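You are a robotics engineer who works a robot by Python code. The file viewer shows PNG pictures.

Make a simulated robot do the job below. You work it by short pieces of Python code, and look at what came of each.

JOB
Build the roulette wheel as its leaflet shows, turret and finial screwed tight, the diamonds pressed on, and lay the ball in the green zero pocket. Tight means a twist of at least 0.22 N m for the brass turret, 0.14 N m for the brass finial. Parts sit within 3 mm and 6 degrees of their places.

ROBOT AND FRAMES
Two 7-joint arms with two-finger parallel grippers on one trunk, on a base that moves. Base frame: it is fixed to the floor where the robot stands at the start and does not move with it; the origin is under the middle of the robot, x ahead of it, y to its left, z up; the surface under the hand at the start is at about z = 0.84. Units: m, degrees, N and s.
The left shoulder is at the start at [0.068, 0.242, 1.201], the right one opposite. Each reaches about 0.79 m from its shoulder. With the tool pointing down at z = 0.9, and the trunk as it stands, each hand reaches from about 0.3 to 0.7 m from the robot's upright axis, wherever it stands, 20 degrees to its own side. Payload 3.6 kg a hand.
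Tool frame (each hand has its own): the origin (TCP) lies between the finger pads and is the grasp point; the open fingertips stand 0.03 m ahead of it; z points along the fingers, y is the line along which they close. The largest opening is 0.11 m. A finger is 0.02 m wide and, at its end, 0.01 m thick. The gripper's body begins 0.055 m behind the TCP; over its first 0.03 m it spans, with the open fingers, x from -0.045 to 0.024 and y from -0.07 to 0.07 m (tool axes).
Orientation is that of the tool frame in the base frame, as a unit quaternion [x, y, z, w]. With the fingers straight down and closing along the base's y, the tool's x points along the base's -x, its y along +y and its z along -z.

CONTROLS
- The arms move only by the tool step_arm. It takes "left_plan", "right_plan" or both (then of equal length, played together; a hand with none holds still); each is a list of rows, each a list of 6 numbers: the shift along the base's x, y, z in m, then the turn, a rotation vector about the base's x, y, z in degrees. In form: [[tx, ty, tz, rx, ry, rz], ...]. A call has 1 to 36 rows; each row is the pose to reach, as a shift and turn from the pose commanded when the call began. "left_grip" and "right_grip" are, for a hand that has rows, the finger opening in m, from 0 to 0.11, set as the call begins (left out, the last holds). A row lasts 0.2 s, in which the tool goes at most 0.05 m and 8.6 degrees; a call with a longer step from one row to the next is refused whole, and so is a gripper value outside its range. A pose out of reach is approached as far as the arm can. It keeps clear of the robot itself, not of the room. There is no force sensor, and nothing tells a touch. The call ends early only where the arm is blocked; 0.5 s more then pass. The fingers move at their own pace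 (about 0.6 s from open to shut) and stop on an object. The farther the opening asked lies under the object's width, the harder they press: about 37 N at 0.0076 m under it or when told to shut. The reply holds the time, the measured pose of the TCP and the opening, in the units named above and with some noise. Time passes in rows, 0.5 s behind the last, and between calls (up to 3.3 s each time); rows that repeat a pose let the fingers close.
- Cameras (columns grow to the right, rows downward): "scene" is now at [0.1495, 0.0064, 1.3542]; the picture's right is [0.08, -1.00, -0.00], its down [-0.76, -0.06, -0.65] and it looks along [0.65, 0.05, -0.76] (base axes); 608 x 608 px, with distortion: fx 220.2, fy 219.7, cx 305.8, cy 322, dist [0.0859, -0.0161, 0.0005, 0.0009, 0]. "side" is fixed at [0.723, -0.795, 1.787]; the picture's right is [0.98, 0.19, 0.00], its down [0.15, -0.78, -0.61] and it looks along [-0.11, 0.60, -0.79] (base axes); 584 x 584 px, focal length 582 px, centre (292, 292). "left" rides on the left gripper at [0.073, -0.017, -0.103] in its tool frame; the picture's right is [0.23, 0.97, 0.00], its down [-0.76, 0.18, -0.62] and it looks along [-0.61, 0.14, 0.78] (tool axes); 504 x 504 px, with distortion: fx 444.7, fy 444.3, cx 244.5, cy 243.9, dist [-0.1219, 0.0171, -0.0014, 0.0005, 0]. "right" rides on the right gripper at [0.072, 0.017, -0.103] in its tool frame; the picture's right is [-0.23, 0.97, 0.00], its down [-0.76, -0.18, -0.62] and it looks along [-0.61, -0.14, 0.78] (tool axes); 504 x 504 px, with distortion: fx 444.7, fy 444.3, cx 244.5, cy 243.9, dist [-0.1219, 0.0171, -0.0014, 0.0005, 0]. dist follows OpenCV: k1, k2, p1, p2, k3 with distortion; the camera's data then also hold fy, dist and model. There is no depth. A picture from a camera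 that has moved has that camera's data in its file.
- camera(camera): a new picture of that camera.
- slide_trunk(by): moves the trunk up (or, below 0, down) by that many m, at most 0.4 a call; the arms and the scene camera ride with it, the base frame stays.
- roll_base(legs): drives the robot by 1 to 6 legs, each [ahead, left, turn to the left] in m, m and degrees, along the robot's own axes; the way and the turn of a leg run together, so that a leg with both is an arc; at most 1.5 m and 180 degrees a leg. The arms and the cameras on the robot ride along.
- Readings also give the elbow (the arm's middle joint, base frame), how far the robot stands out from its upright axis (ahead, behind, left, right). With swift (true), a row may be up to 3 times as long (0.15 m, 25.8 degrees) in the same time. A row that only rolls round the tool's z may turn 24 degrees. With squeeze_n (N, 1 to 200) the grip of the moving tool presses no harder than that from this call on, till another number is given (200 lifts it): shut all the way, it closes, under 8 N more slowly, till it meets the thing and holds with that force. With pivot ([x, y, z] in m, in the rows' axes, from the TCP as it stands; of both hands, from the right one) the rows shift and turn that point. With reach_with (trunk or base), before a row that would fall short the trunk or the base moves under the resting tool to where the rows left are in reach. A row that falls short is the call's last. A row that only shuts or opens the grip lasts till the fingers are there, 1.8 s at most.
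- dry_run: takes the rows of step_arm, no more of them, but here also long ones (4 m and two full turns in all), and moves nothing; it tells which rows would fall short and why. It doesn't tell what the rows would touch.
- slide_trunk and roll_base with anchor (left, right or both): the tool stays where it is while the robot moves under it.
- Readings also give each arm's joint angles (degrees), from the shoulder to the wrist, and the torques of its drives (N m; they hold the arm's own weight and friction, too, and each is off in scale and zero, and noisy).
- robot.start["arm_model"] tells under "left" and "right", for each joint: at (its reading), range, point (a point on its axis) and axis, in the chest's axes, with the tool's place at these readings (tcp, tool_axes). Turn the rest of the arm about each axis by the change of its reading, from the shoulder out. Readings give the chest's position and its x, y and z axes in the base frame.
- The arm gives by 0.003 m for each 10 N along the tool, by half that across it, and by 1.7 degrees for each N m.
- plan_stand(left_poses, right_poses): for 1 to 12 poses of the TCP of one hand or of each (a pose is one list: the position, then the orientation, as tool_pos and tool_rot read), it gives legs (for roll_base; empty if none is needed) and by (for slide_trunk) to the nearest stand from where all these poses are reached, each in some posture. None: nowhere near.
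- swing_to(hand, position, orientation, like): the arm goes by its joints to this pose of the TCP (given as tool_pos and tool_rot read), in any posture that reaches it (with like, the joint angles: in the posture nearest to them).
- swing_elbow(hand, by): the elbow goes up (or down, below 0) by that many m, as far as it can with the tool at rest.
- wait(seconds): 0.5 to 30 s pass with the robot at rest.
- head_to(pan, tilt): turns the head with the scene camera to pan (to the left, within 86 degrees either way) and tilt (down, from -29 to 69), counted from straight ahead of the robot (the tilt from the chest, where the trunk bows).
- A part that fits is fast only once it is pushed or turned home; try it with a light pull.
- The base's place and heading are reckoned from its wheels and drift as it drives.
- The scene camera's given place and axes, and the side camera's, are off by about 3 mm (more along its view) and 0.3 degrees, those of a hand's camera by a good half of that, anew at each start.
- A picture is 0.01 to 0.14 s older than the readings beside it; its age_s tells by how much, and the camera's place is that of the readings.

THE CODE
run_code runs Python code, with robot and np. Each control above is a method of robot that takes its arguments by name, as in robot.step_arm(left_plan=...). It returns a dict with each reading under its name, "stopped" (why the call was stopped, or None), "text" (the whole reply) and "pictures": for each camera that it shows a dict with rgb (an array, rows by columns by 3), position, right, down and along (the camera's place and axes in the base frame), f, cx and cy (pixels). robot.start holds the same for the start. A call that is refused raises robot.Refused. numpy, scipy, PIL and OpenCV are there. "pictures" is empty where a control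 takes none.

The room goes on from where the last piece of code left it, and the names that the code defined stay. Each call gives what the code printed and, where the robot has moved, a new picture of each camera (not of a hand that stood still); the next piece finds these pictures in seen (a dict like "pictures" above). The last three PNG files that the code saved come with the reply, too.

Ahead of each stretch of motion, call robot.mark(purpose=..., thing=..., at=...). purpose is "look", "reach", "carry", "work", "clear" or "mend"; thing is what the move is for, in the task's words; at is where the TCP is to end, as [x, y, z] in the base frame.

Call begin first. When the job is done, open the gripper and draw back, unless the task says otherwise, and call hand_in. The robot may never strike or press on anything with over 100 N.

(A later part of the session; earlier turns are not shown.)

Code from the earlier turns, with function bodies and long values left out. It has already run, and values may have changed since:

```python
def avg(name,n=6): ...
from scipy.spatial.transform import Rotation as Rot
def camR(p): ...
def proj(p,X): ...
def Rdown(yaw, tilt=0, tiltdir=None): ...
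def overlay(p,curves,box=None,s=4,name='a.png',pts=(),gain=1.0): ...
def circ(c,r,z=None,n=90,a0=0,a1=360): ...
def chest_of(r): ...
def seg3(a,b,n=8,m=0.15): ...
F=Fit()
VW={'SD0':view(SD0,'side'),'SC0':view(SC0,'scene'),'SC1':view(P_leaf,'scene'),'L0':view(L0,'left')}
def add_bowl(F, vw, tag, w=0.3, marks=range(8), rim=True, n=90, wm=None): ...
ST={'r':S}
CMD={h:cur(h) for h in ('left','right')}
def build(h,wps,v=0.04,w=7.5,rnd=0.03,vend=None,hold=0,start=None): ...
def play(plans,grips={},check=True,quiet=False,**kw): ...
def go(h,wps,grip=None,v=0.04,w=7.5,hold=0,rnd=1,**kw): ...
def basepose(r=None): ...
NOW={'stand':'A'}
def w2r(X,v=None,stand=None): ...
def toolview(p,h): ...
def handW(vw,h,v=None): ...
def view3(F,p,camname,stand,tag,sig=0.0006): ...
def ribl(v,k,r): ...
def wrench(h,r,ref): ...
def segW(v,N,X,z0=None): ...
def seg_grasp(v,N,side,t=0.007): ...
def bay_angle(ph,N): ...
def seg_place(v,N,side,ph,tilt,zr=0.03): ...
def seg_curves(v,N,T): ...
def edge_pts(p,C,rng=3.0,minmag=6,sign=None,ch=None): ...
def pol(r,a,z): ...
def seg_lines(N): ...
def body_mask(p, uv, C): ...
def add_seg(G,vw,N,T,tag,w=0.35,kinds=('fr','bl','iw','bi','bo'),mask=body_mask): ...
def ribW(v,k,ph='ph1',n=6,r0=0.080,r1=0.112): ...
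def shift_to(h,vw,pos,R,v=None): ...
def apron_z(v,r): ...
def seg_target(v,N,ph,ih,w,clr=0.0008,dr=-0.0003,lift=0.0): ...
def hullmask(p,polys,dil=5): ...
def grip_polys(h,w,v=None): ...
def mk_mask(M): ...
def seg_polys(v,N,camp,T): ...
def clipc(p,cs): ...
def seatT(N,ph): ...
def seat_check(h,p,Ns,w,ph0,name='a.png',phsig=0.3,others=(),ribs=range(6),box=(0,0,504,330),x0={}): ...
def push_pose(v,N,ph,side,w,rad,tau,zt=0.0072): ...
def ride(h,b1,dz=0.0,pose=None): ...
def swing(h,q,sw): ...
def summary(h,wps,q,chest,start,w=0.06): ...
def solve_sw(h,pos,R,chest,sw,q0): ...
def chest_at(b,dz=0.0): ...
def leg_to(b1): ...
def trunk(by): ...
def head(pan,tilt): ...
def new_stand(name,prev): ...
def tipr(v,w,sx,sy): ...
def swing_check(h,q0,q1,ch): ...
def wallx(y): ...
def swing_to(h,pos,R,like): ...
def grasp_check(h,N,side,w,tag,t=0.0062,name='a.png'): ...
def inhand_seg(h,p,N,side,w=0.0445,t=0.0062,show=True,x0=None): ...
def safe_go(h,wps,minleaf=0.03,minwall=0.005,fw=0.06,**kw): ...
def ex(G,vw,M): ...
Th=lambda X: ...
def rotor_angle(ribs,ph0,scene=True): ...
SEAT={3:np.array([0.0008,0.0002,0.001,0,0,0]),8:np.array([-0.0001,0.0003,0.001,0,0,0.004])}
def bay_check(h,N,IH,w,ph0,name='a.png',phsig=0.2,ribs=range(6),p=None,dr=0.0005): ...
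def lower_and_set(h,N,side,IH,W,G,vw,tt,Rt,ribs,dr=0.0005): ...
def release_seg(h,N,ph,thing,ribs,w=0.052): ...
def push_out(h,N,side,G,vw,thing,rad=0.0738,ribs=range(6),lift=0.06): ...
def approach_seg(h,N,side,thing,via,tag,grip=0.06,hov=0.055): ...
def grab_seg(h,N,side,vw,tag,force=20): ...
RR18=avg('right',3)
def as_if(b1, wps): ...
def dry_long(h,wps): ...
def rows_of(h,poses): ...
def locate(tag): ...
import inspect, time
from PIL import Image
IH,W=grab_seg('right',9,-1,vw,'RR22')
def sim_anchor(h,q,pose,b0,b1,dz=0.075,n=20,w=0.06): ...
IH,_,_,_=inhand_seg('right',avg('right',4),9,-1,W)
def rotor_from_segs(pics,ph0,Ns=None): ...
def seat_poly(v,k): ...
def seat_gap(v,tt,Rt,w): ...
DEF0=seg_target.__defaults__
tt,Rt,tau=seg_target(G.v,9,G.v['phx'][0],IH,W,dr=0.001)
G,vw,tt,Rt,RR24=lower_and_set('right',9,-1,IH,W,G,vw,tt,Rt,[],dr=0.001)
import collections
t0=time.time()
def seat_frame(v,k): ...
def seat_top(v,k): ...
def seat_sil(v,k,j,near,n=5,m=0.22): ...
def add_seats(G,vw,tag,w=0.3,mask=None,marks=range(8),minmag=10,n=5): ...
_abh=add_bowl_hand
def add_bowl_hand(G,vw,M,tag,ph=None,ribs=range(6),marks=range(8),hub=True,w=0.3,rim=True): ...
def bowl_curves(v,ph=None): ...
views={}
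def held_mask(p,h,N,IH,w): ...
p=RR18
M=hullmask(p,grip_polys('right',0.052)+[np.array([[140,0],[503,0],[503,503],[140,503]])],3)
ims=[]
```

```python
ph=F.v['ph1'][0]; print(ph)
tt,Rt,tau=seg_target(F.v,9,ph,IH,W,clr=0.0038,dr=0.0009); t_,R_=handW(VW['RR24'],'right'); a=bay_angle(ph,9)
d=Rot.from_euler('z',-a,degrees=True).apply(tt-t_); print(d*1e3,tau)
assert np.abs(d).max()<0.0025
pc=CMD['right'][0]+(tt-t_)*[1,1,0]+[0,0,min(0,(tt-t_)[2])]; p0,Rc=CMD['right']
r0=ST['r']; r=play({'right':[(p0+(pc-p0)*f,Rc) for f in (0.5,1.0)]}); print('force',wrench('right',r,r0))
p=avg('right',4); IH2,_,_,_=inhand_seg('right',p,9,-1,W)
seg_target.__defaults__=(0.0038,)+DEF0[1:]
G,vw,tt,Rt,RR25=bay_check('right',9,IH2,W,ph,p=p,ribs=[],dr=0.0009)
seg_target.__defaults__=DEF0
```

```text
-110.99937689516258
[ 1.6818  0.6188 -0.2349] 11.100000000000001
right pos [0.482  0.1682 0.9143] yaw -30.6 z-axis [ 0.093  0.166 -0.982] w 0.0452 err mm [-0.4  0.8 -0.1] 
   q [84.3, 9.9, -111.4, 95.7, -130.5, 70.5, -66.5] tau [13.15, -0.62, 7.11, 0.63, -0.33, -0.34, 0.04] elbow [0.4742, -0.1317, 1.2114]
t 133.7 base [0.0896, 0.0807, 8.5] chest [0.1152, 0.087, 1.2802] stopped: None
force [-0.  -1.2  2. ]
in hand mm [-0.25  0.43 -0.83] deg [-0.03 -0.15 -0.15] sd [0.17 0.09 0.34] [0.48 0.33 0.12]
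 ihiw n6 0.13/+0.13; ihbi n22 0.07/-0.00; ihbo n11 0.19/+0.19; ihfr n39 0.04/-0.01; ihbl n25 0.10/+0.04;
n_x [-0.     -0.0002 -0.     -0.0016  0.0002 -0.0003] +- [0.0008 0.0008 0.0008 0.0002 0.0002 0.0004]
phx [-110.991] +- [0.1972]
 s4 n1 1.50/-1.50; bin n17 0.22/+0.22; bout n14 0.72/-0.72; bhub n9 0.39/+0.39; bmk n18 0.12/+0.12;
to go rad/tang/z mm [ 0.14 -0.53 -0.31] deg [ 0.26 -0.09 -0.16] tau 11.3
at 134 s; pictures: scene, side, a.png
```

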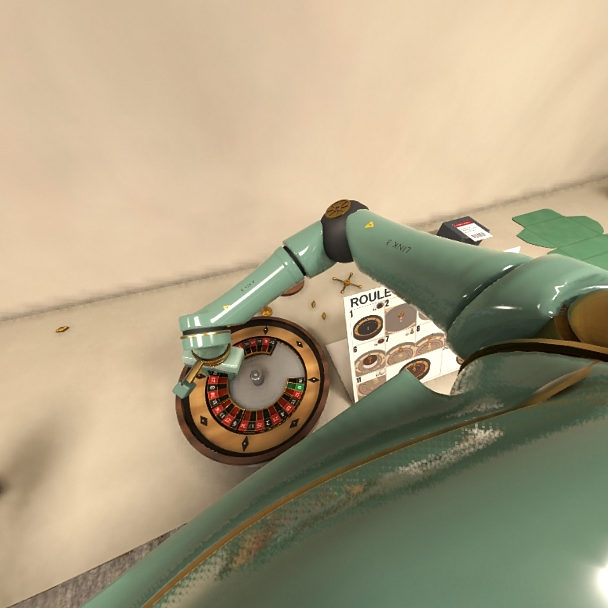

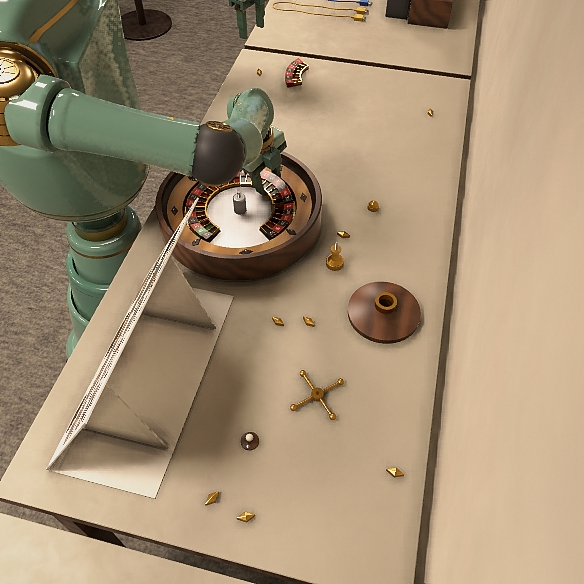

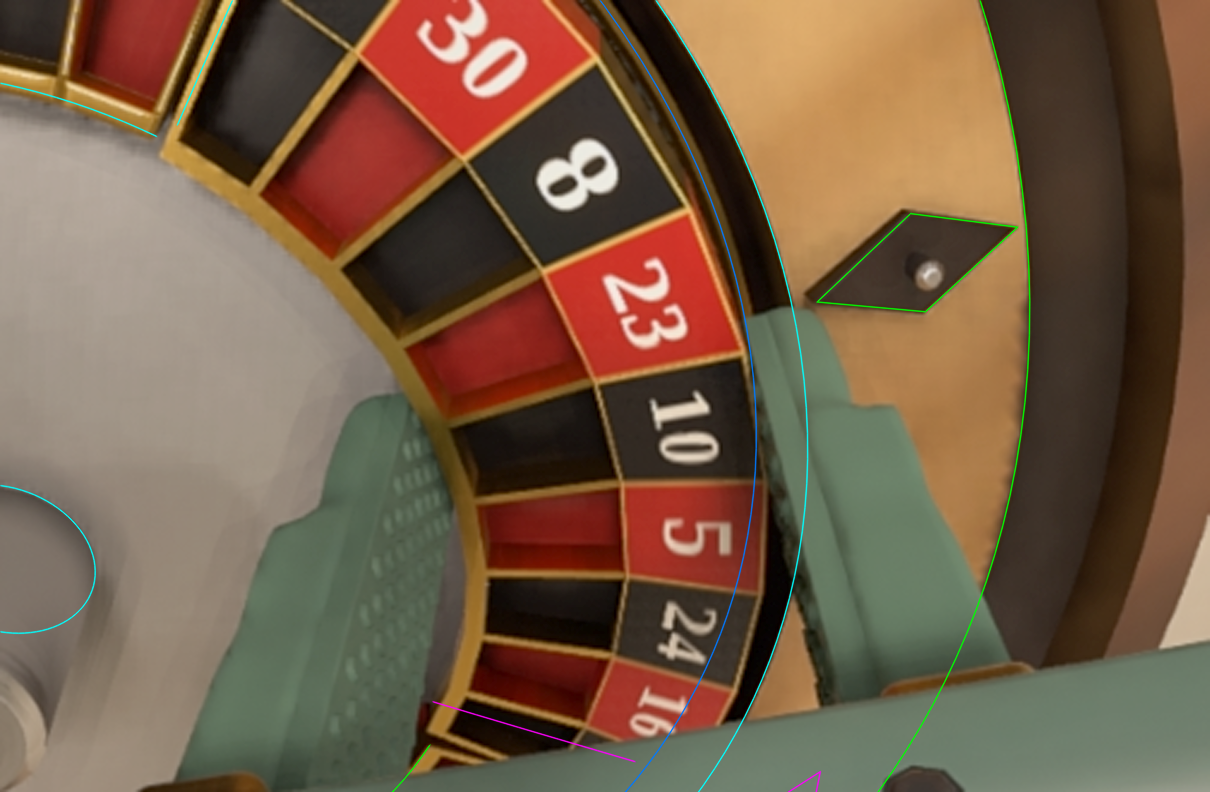

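```python
G,vw=release_seg('right',9,ph,"9-pocket segment",[],w=0.051); RR26=avg('right',4)
```

```text
n_x [-0.     -0.0001  0.0001 -0.0006  0.0006 -0.0003] +- [0.0008 0.0008 0.0008 0.0002 0.0002 0.0004]
phx [-110.9984] +- [0.1492]
S9 rad,tang,up mm [0.15 0.38 0.5 ] deg [-0.06 -0.1  -0.11] sd [0.19 0.4  0.52] [0.41 0.59 0.2 ]
 s9iw n10 0.37/+0.29; s9bi n22 0.09/-0.09; s9bo n17 0.07/+0.07; s9fr n40 0.03/+0.00; s9bl n26 0.09/+0.02; bin n20 0.17/+0.16; bout n8 0.81/-0.81; bhub n9 0.17/+0.03; bmk n17 0.11/+0.05;
at 135 s; pictures: scene, right, side, a.png
```

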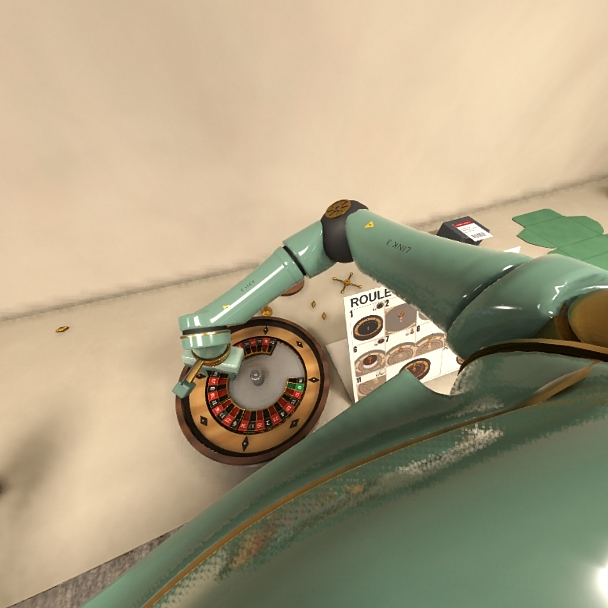

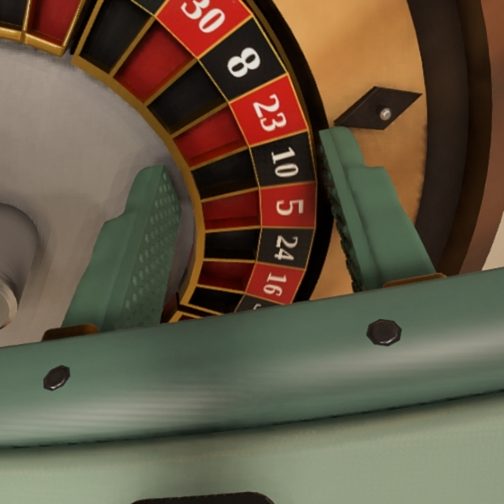

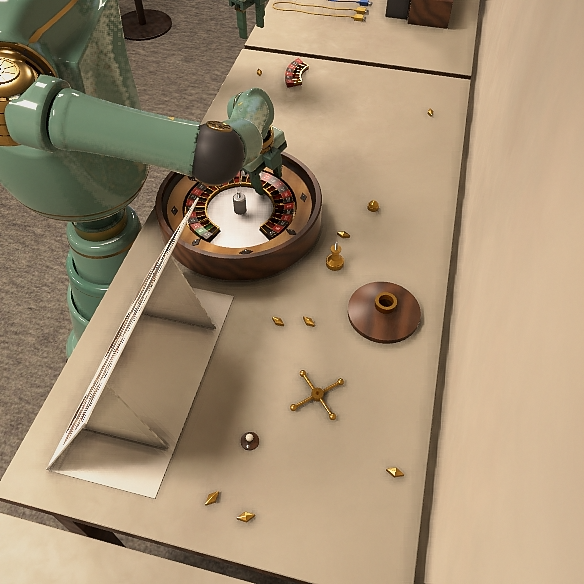

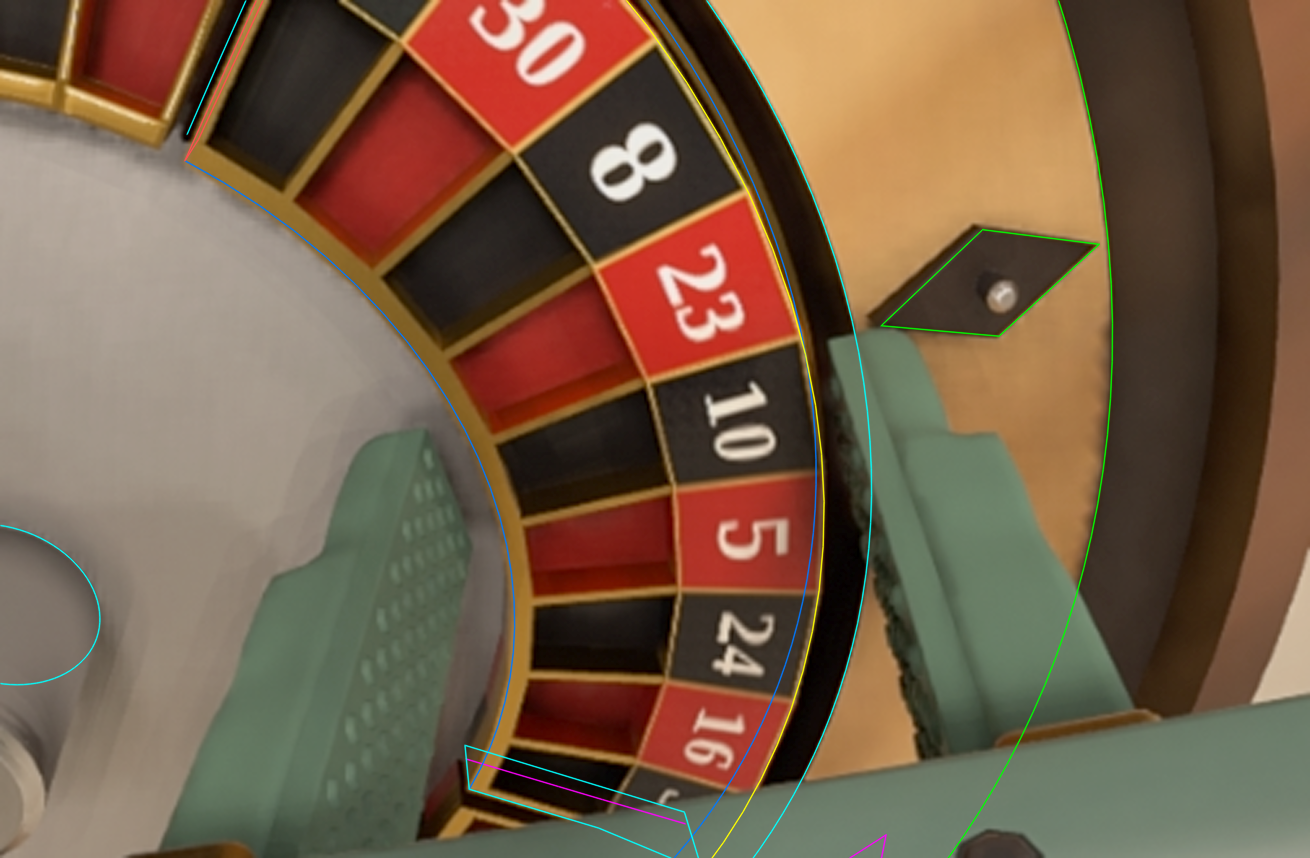

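```python
SEAT[9]=np.array([0.0002,0.0003,0.0006,0,0,0])
ch=chest_of(ST['r']); p0,Rc=CMD['right']; up=Rc.apply([0,0,-1])
wr0=[(p0+up*0.004+[0,0,0.004],None,0.006),(p0+up*0.004+[0,0,0.07],None,0.03)]
pk=(np.array([0.665,-0.11,1.07]),Rdown(-20))
q1,st=summary('right',[(w_[0],w_[1]) for w_ in wr0]+[((0.57,0.10,1.03),Rdown(-25)),pk],np.array(ST['r']['right_joint angles']),ch,CMD['right'])
sim_anchor('right',q1,pk,basepose(),(0.0965,-0.091,54.5))
g7,Rg7=seg_grasp(F.v,7,1,0.0062); g7r=w2r(g7)
print(dry_long('right',[(w_[0],w_[1]) for w_ in wr0]+[((0.57,0.10,1.03),Rdown(-25)),pk])); print(dry_long('left',[(g7r+[0,0,0.055],Rg7),(g7r,None)]))
```

```text
56/33j2 70/34j2 108/36j2 140/30j3 end [ 108.   40. -116.   80. -102.   89. -141.]
   anchor right leaf 0.104 marg 23 j3 [ 126.   99. -122.  119. -131.  112. -120.] err 0.0000
4 rows: every row is in reach
3 rows: every row is in reach
at 135 s; pictures: scene, side
```

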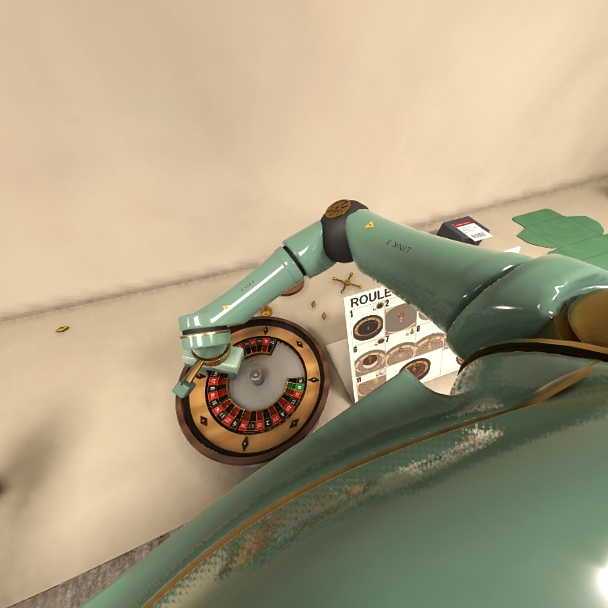

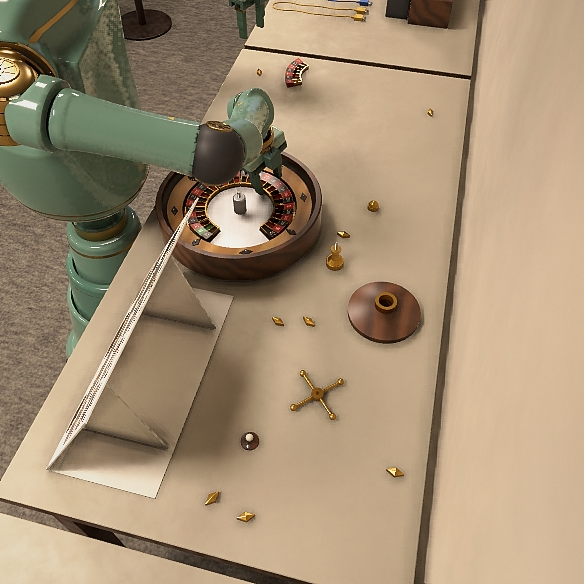

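```python
pk=(np.array([0.675,-0.11,1.05]),Rdown(-30))
robot.mark(purpose="clear", thing="9-pocket segment", at=list(pk[0]))
a=build('right',wr0+[((0.57,0.10,1.02),Rdown(-30)),pk],v=0.045,w=7)
b=build('left',[(g7r+[-0.02,-0.012,0.10],Rdown(-80)),(g7r+[0,0,0.055],Rg7,0.02)],v=0.02,w=6.5)
print(len(a),len(b))
play({'right':a[:4]},quiet=True) if False else None
n0=len(a)-len(b); b=[CMD['left']]*max(0,n0)+b
r=play({'right':a,'left':b})
robot.mark(purpose="reach", thing="7-pocket segment", at=list(g7r))
h='left';N=7;tag='LC1'
LC1=p=avg(h,4); vw=view3(F,p,h,NOW['stand'],tag,0.001); VW[tag]=vw
add_seg(F,vw,N,lambda v,X:segW(v,7,X),tag+'s',mask=mk_mask(hullmask(p,grip_polys(h,r[h+'_gripper_width']),3)))
F.solve((7,2.5,1.2),show=('S%d'%N,'n_'+tag,'d_'+NOW['stand'])); F.report(tag); v=F.v
overlay(vw(v),seg_curves(v,N,lambda X:segW(v,N,X)),(60,0,440,300),3,'a.png',gain=1.3)
RR27=avg('right',8)
```

```text
13 13
right pos [ 0.6749 -0.11    1.0487] yaw -29.8 z-axis [-0.001 -0.002 -1.   ] w 0.0509 err mm [-0.1  0.  -1.3] 
   q [104.9, 38.0, -115.4, 76.6, -102.9, 87.7, -132.2] tau [16.37, -0.5, 6.66, -0.94, -0.15, -0.13, 0.02] elbow [0.4526, -0.2798, 1.3117]
left pos [0.4459 0.6782 0.931 ] yaw -93.2 z-axis [-0.002 -0.004 -1.   ] w 0.0595 err mm [-0.4 -1.2  0.7] 
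   q [73.6, 69.5, -91.0, 72.8, 112.4, -80.9, -75.2] tau [9.41, 4.64, 7.01, -0.27, -0.11, 0.06, 0.01] elbow [0.1794, 0.6249, 1.2266]
t 137.7 base [0.0896, 0.0807, 8.5] chest [0.1153, 0.087, 1.2799] stopped: None
S7 [  0.5441   0.6735 176.7373] +- [0.0011 0.0011 0.261 ]
d_A2 [ 0.0001  0.0005 -0.0026] +- [0.0007 0.0009 0.0019]
n_LC1 [ 0.     -0.      0.     -0.0001 -0.     -0.    ] +- [0.0008 0.0008 0.0008 0.0009 0.0008 0.0008]
 LC1siw n9 0.18/+0.18; LC1sbi n18 0.10/-0.07; LC1sfr n30 0.04/-0.03; LC1sbl n21 0.07/+0.05;
at 138 s; pictures: scene, right, left, side, a.png
```

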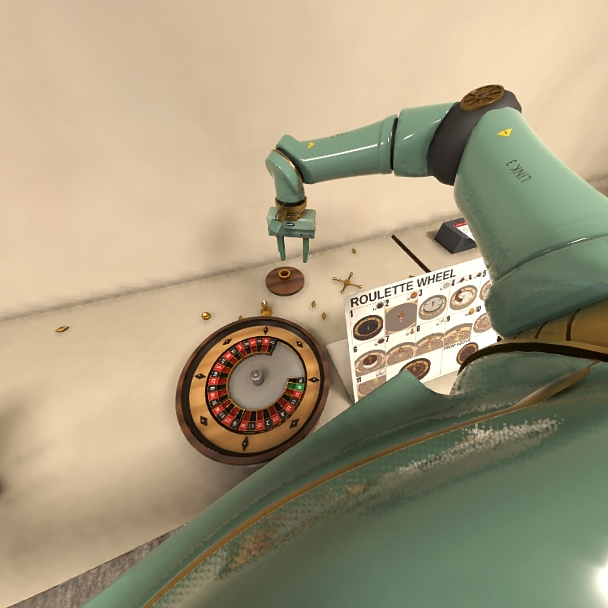

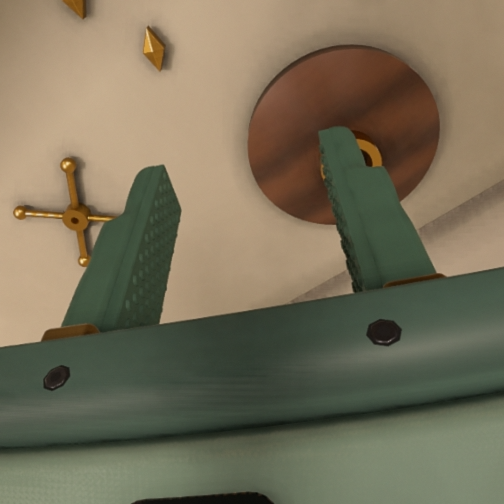

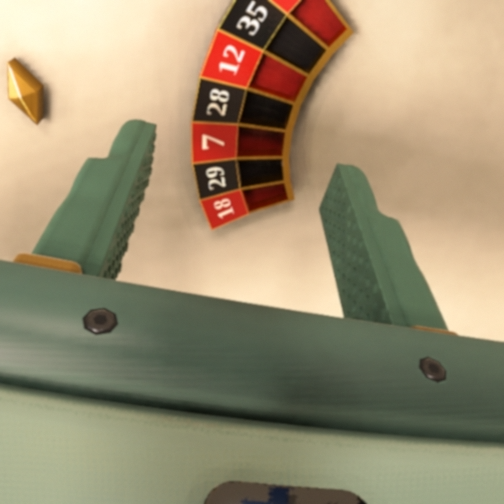

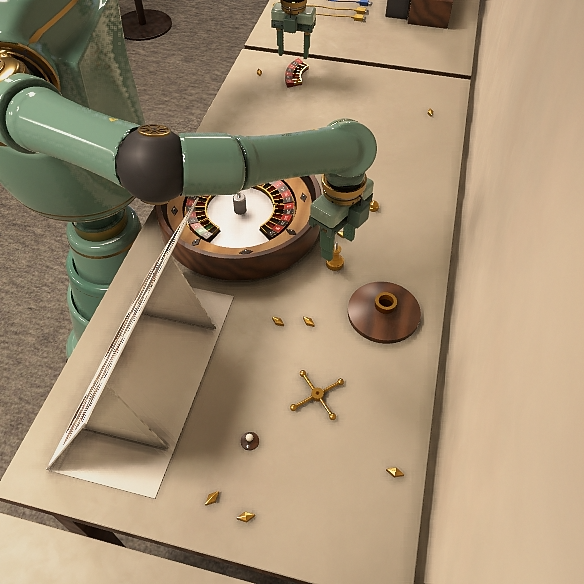

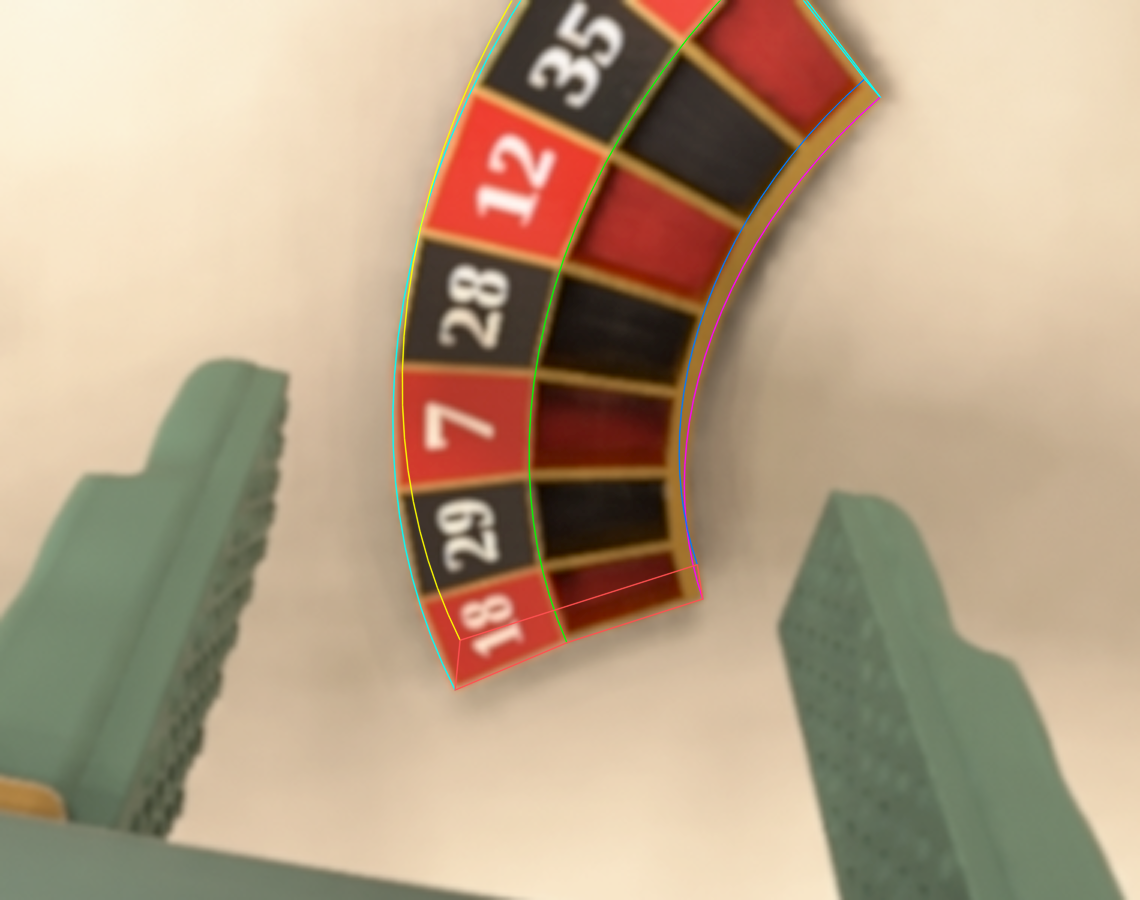

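```python
IH,W=grab_seg('left',7,1,vw,'LC2'); LC2=avg('left',4)
SCA5=avg('scene',6); Gs=rotor_from_segs([(SCA5,'scene',None)],ph)
tt,Rt,tau=seg_target(F.v,7,ph,IH,W,dr=0.001); print(tt,tau,seat_gap(F.v,tt,Rt,0.052))
p0=CMD['left'][0]
wl=[(p0+[0,0,0.012],None,0.008),(p0+[0,-0.005,0.06],None,0.03),((0.45,0.50,0.99),Rdown(-60)),((0.455,0.14,1.0),Rdown(5)),(w2r(tt)+[0,0.006,0.06],Rt,0.035),(w2r(tt)+[0,0,0.028],Rt,0.015)]
summary('left',[(w_[0],w_[1]) for w_ in wl]+[(w2r(tt),None)],np.array(ST['r']['left_joint angles']),chest_of(ST['r']),CMD['left'])
print(dry_long('left',[(w_[0],w_[1]) for w_ in wl]+[(w2r(tt),None)]))
```

```text
model: leaf 0.515 wall 0.419 low 0.091 margin 52 j5 [ 67.  64. -92.  64. 110. -72. -82.]
sg [0.0743 0.0107 0.0981 0.0111 0.1182 0.0147 0.0015] +- [0.0003 0.0005 0.0004 0.0005 0.0003 0.0005 0.0002]
S7 [  0.5443   0.674  176.8103] +- [0.0011 0.0009 0.1989]
n_LC2 [-0.     -0.0001  0.     -0.0004  0.0003  0.0002] +- [0.0008 0.0008 0.0008 0.0006 0.0006 0.0006]
 LC2siw n4 0.27/+0.25; LC2sbi n20 0.10/-0.04; LC2sbo n1 0.15/+0.15; LC2sfr n30 0.03/-0.03; LC2sbl n23 0.10/+0.03;
tool-frame miss mm [-0.2453  0.011  -1.3353] [-0.344  -0.0624  0.0389]
left pos [0.4477 0.6806 0.8767] yaw -93.2 z-axis [ 0.003 -0.006 -1.   ] w 0.045 err mm [ 0.4 -0.6  0.6] 
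   q [66.7, 64.2, -90.4, 64.4, 110.7, -72.7, -81.6] tau [10.12, 4.94, 5.43, -0.39, -0.22, 0.12, 0.05] elbow [0.1961, 0.6155, 1.2029]
t 140.1 base [0.0896, 0.0807, 8.5] chest [0.1154, 0.0869, 1.2799] stopped: None
in hand mm [ 0.17 -0.63  0.68] deg [0.05 0.17 0.05] sd [0.27 0.13 0.53] [0.57 0.47 0.17]
 ihiw n7 0.38/+0.38; ihbi n21 0.10/-0.07; ihfr n30 0.05/-0.04; ihbl n22 0.12/+0.07;
phx [-110.8562] +- [0.3514]
 s8_0 n35 0.15/+0.04; s4_0 n15 0.21/-0.21; s6_0 n23 0.16/+0.15; s9_0 n36 0.14/+0.04;
[0.4582 0.0023 0.9121] 8.5 [(6, np.float64(4.73), np.float64(0.8877), array([-0.0097, -0.0365,  0.0301]))]
    514/53j5 514/52j5 514/36j4 186/27j4 80/17j2 71/15j2 67/15j2 end [  77.   -8. -105.   80.   96.  -79.  120.]
8 rows: every row is in reach
at 140 s; pictures: scene, left, side
```

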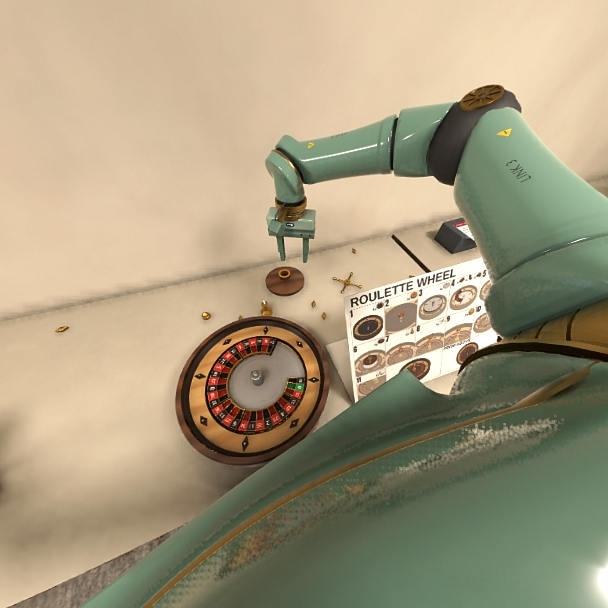

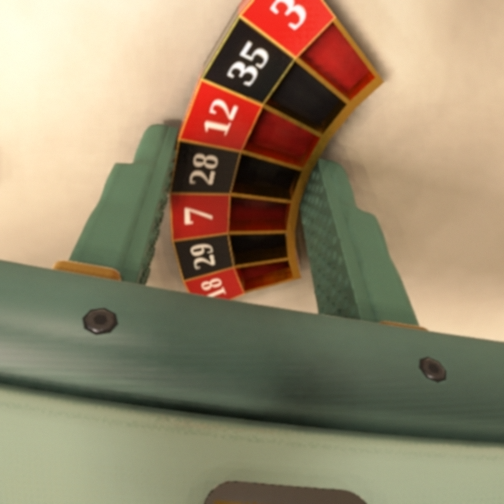

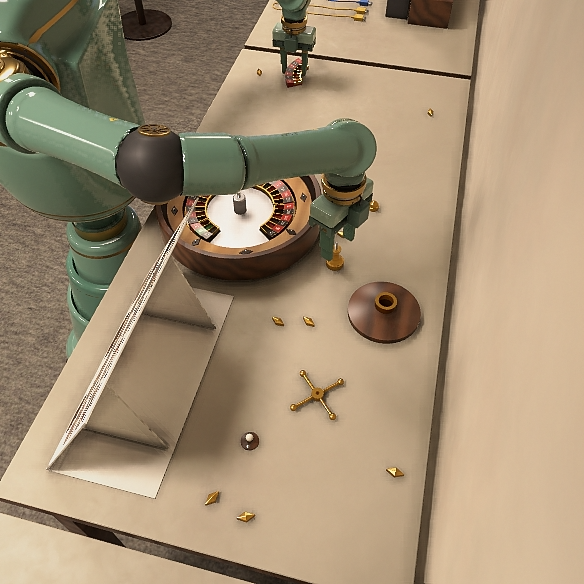

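```python
robot.mark(purpose="carry", thing="7-pocket segment", at=list(w2r(tt)))
r=safe_go('left',wl,v=0.046,w=8)
LC3=p=avg('left',5); IH,_,_,_=inhand_seg('left',p,7,1,W)
G,vw,tt,Rt,p=bay_check('left',7,IH,W,ph,p=LC3,ribs=[],dr=0.001)
```

```text
model: leaf 0.071 wall 0.397 low 0.095 margin 16 j2 [  81.   -7. -103.   84.   99.  -81.  122.]
left pos [0.4588 0.0004 0.9403] yaw 13.1 z-axis [ 0.038 -0.14  -0.989] w 0.0449 err mm [ 0.5 -2.4  0.2] 
   q [81.4, -7.9, -104.7, 83.1, 99.6, -80.0, 122.0] tau [11.83, -1.87, 7.67, 1.03, -0.08, 0.2, 0.0] elbow [0.4007, 0.3054, 1.2031]
t 145.0 base [0.0896, 0.0807, 8.5] chest [0.1155, 0.087, 1.2813] stopped: None
in hand mm [ 0.06 -0.63  0.56] deg [-0.06  0.29  0.09] sd [0.24 0.11 0.47] [0.54 0.43 0.14]
 ihiw n7 0.33/+0.33; ihbi n21 0.11/+0.01; ihbo n6 0.11/+0.11; ihfr n30 0.05/-0.03; ihbl n22 0.14/+0.07;
n_x [-0.0001  0.     -0.      0.0002  0.0007 -0.0001] +- [0.0008 0.0008 0.0008 0.0002 0.0003 0.0004]
phx [-111.0241] +- [0.1771]
 s3 n2 0.34/+0.34; s6 n3 0.06/-0.06; bin n12 0.09/+0.09; bout n15 0.25/-0.25; bhub n12 0.16/-0.04; bmk n6 0.15/+0.06;
to go rad/tang/z mm [ -2.11  -0.31 -27.71] deg [-0.22 -0.19 -0.01] tau 8.6
at 145 s; pictures: scene, left, side, a.png
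```

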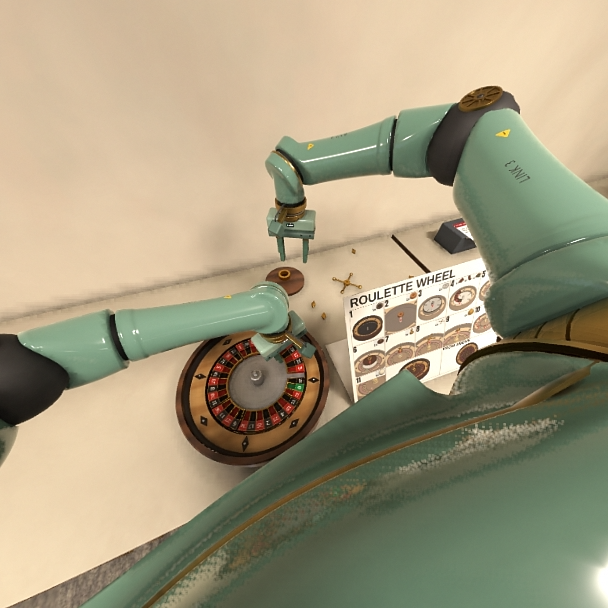

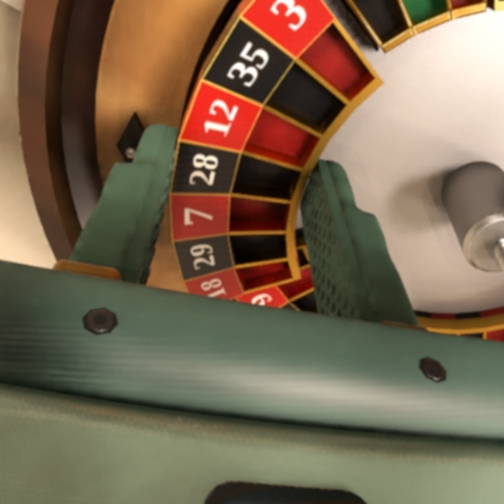

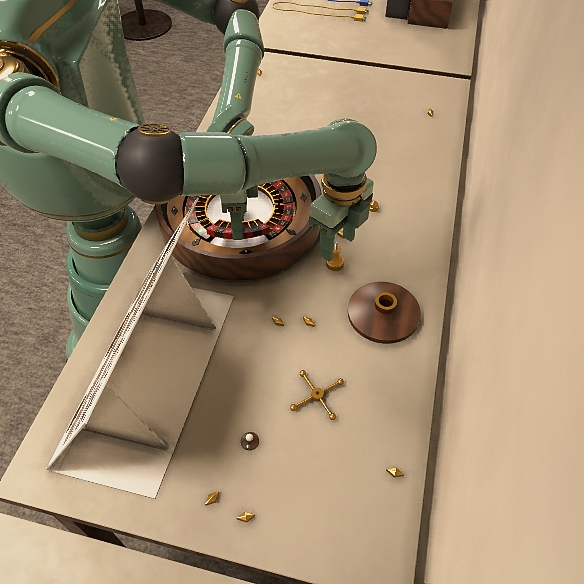

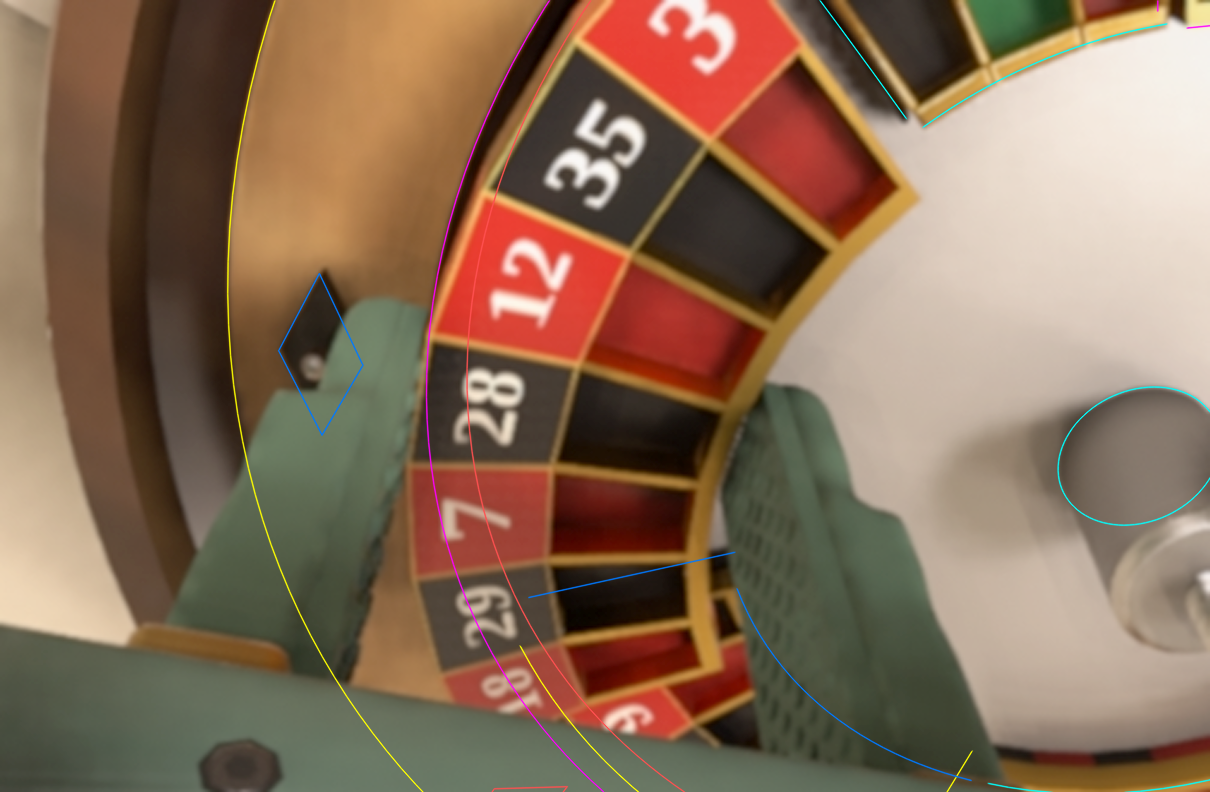

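```python
h='left'
pc,Rc=shift_to(h,vw,tt+[0,0,0.005],Rt,G.v); ph=G.v['phx'][0]
r=safe_go(h,[(pc+[0,0,0.010],Rc,0.014),(pc,None,0.007)]); ref=r
G,vw,tt,Rt,LC4=bay_check(h,7,IH,W,ph,ribs=[],name='b.png',dr=0.001)
```

```text
model: leaf 0.071 wall 0.398 low 0.131 margin 15 j2 [  79.   -8. -106.   82.   96.  -78.  121.]
left pos [0.4588 0.0034 0.9162] yaw 13.3 z-axis [ 0.042 -0.152 -0.988] w 0.0449 err mm [ 1.2 -1.4 -1.2] 
   q [78.6, -7.5, -105.9, 81.6, 96.2, -77.6, 120.3] tau [11.9, -3.28, 7.43, 0.9, -0.06, 0.16, -0.02] elbow [0.3969, 0.3032, 1.188]
t 146.1 base [0.0896, 0.0807, 8.5] chest [0.1155, 0.087, 1.2814] stopped: None
n_x [-0.0001 -0.      0.     -0.0001  0.0011 -0.0001] +- [0.0008 0.0008 0.0008 0.0002 0.0002 0.0004]
phx [-111.0407] +- [0.1769]
 s3 n3 0.14/+0.14; s6 n1 0.30/-0.30; bin n18 0.11/+0.09; bout n15 0.25/-0.25; bhub n10 0.15/-0.01; bmk n6 0.05/-0.03;
to go rad/tang/z mm [ 0.47 -0.65 -5.07] deg [ 0.36  0.08 -0.01] tau 8.6
at 146 s; pictures: scene, left, side, b.png
```

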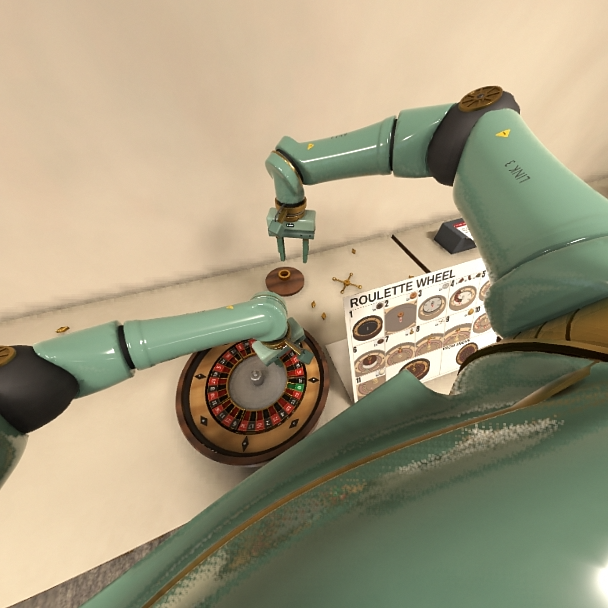

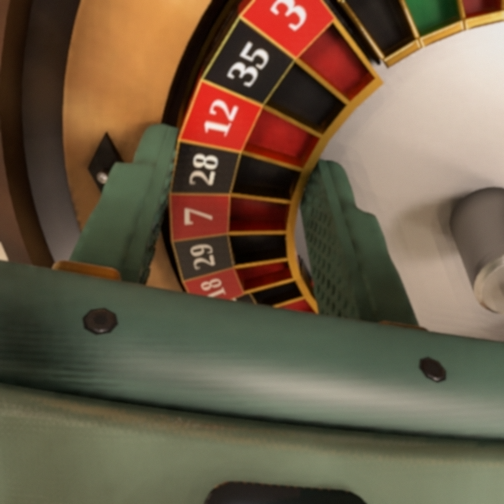

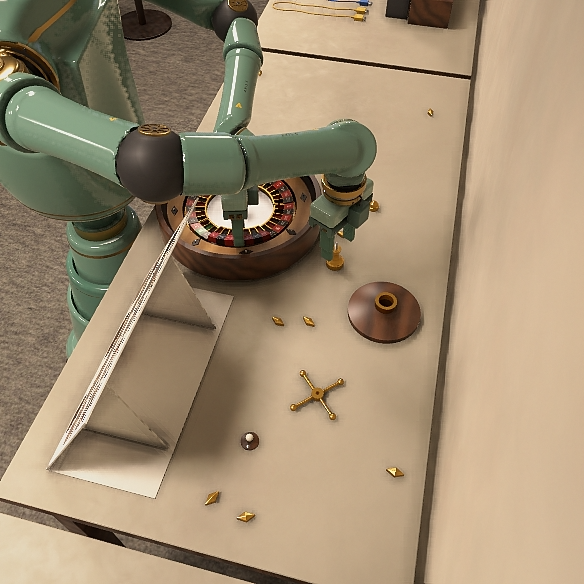

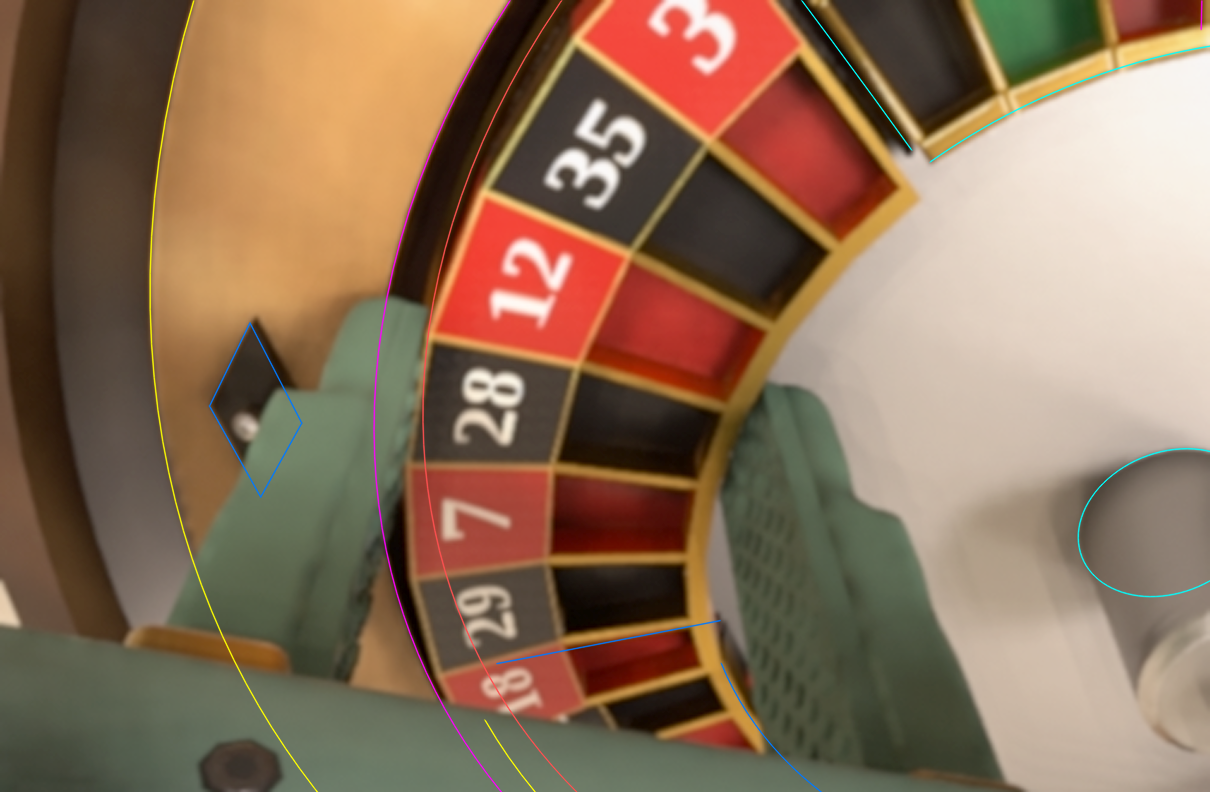

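```python
pc,Rc=shift_to(h,vw,tt,Rt,G.v)
r=go(h,[(pc+[0,0,0.004],Rc,0.002),(pc+[0,0,-0.0002],None,0.0025)]); print('force',wrench(h,r,ref))
p=avg(h,4); IH2,_,_,_=inhand_seg(h,p,7,1,W)
G,vw,tt,Rt,LC5=bay_check(h,7,IH2,W,ph,p=p,ribs=[],dr=0.001)
t_,R_=handW(vw,h,G.v); d=Rot.from_euler('z',-bay_angle(ph,7),degrees=True).apply(tt-t_)
if abs(d[0])<0.0009 and abs(d[1])<0.0008 and abs(d[2])<0.0012:
    G,vw=release_seg(h,7,ph,"7-pocket segment",[],w=0.051); LC6=avg(h,4)
```

```text
left pos [0.4573 0.0028 0.9134] yaw 13.0 z-axis [ 0.042 -0.142 -0.989] w 0.0449 err mm [ 0.3 -1.4  1.3] 
   q [78.2, -8.0, -106.3, 81.0, 95.9, -77.7, 120.2] tau [12.09, -2.59, 7.5, 0.53, -0.25, 0.16, 0.05] elbow [0.3976, 0.3024, 1.1863]
t 147.2 base [0.0896, 0.0807, 8.5] chest [0.1151, 0.0873, 1.2814] stopped: None
force [-1.2  0.2  0.5]
in hand mm [ 0.03 -0.61  0.62] deg [0.05 0.23 0.15] sd [0.24 0.1  0.47] [0.54 0.44 0.15]
 ihiw n3 0.26/+0.13; ihbi n21 0.08/+0.04; ihbo n10 0.14/+0.10; ihfr n30 0.04/-0.02; ihbl n22 0.15/+0.06;
n_x [ 0.      0.0001 -0.      0.0006 -0.0001  0.0001] +- [0.0008 0.0008 0.0008 0.0002 0.0003 0.0004]
phx [-111.0405] +- [0.1823]
 s3 n3 0.14/+0.14; bin n16 0.07/+0.06; bout n15 0.14/-0.14; bhub n9 0.28/-0.13; bmk n5 0.10/+0.05;
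to go rad/tang/z mm [ 0.51  0.34 -1.09] deg [0.1  0.24 0.19] tau 8.6
n_x [-0.     -0.0001 -0.     -0.0007  0.      0.0004] +- [0.0008 0.0008 0.0008 0.0002 0.0003 0.0005]
phx [-111.0226] +- [0.1492]
S7 rad,tang,up mm [-0.93  0.15  0.66] deg [0.09 0.04 0.23] sd [0.22 0.55 0.63] [0.51 0.68 0.22]
 s7iw n9 0.25/+0.05; s7bi n21 0.17/-0.17; s7bo n16 0.11/+0.10; s7fr n30 0.06/-0.04; s7bl n23 0.10/+0.03; bin n18 0.20/+0.04; bout n15 0.18/-0.10; bhub n9 0.41/-0.27;
at 148 s; pictures: scene, left, side, a.png
```

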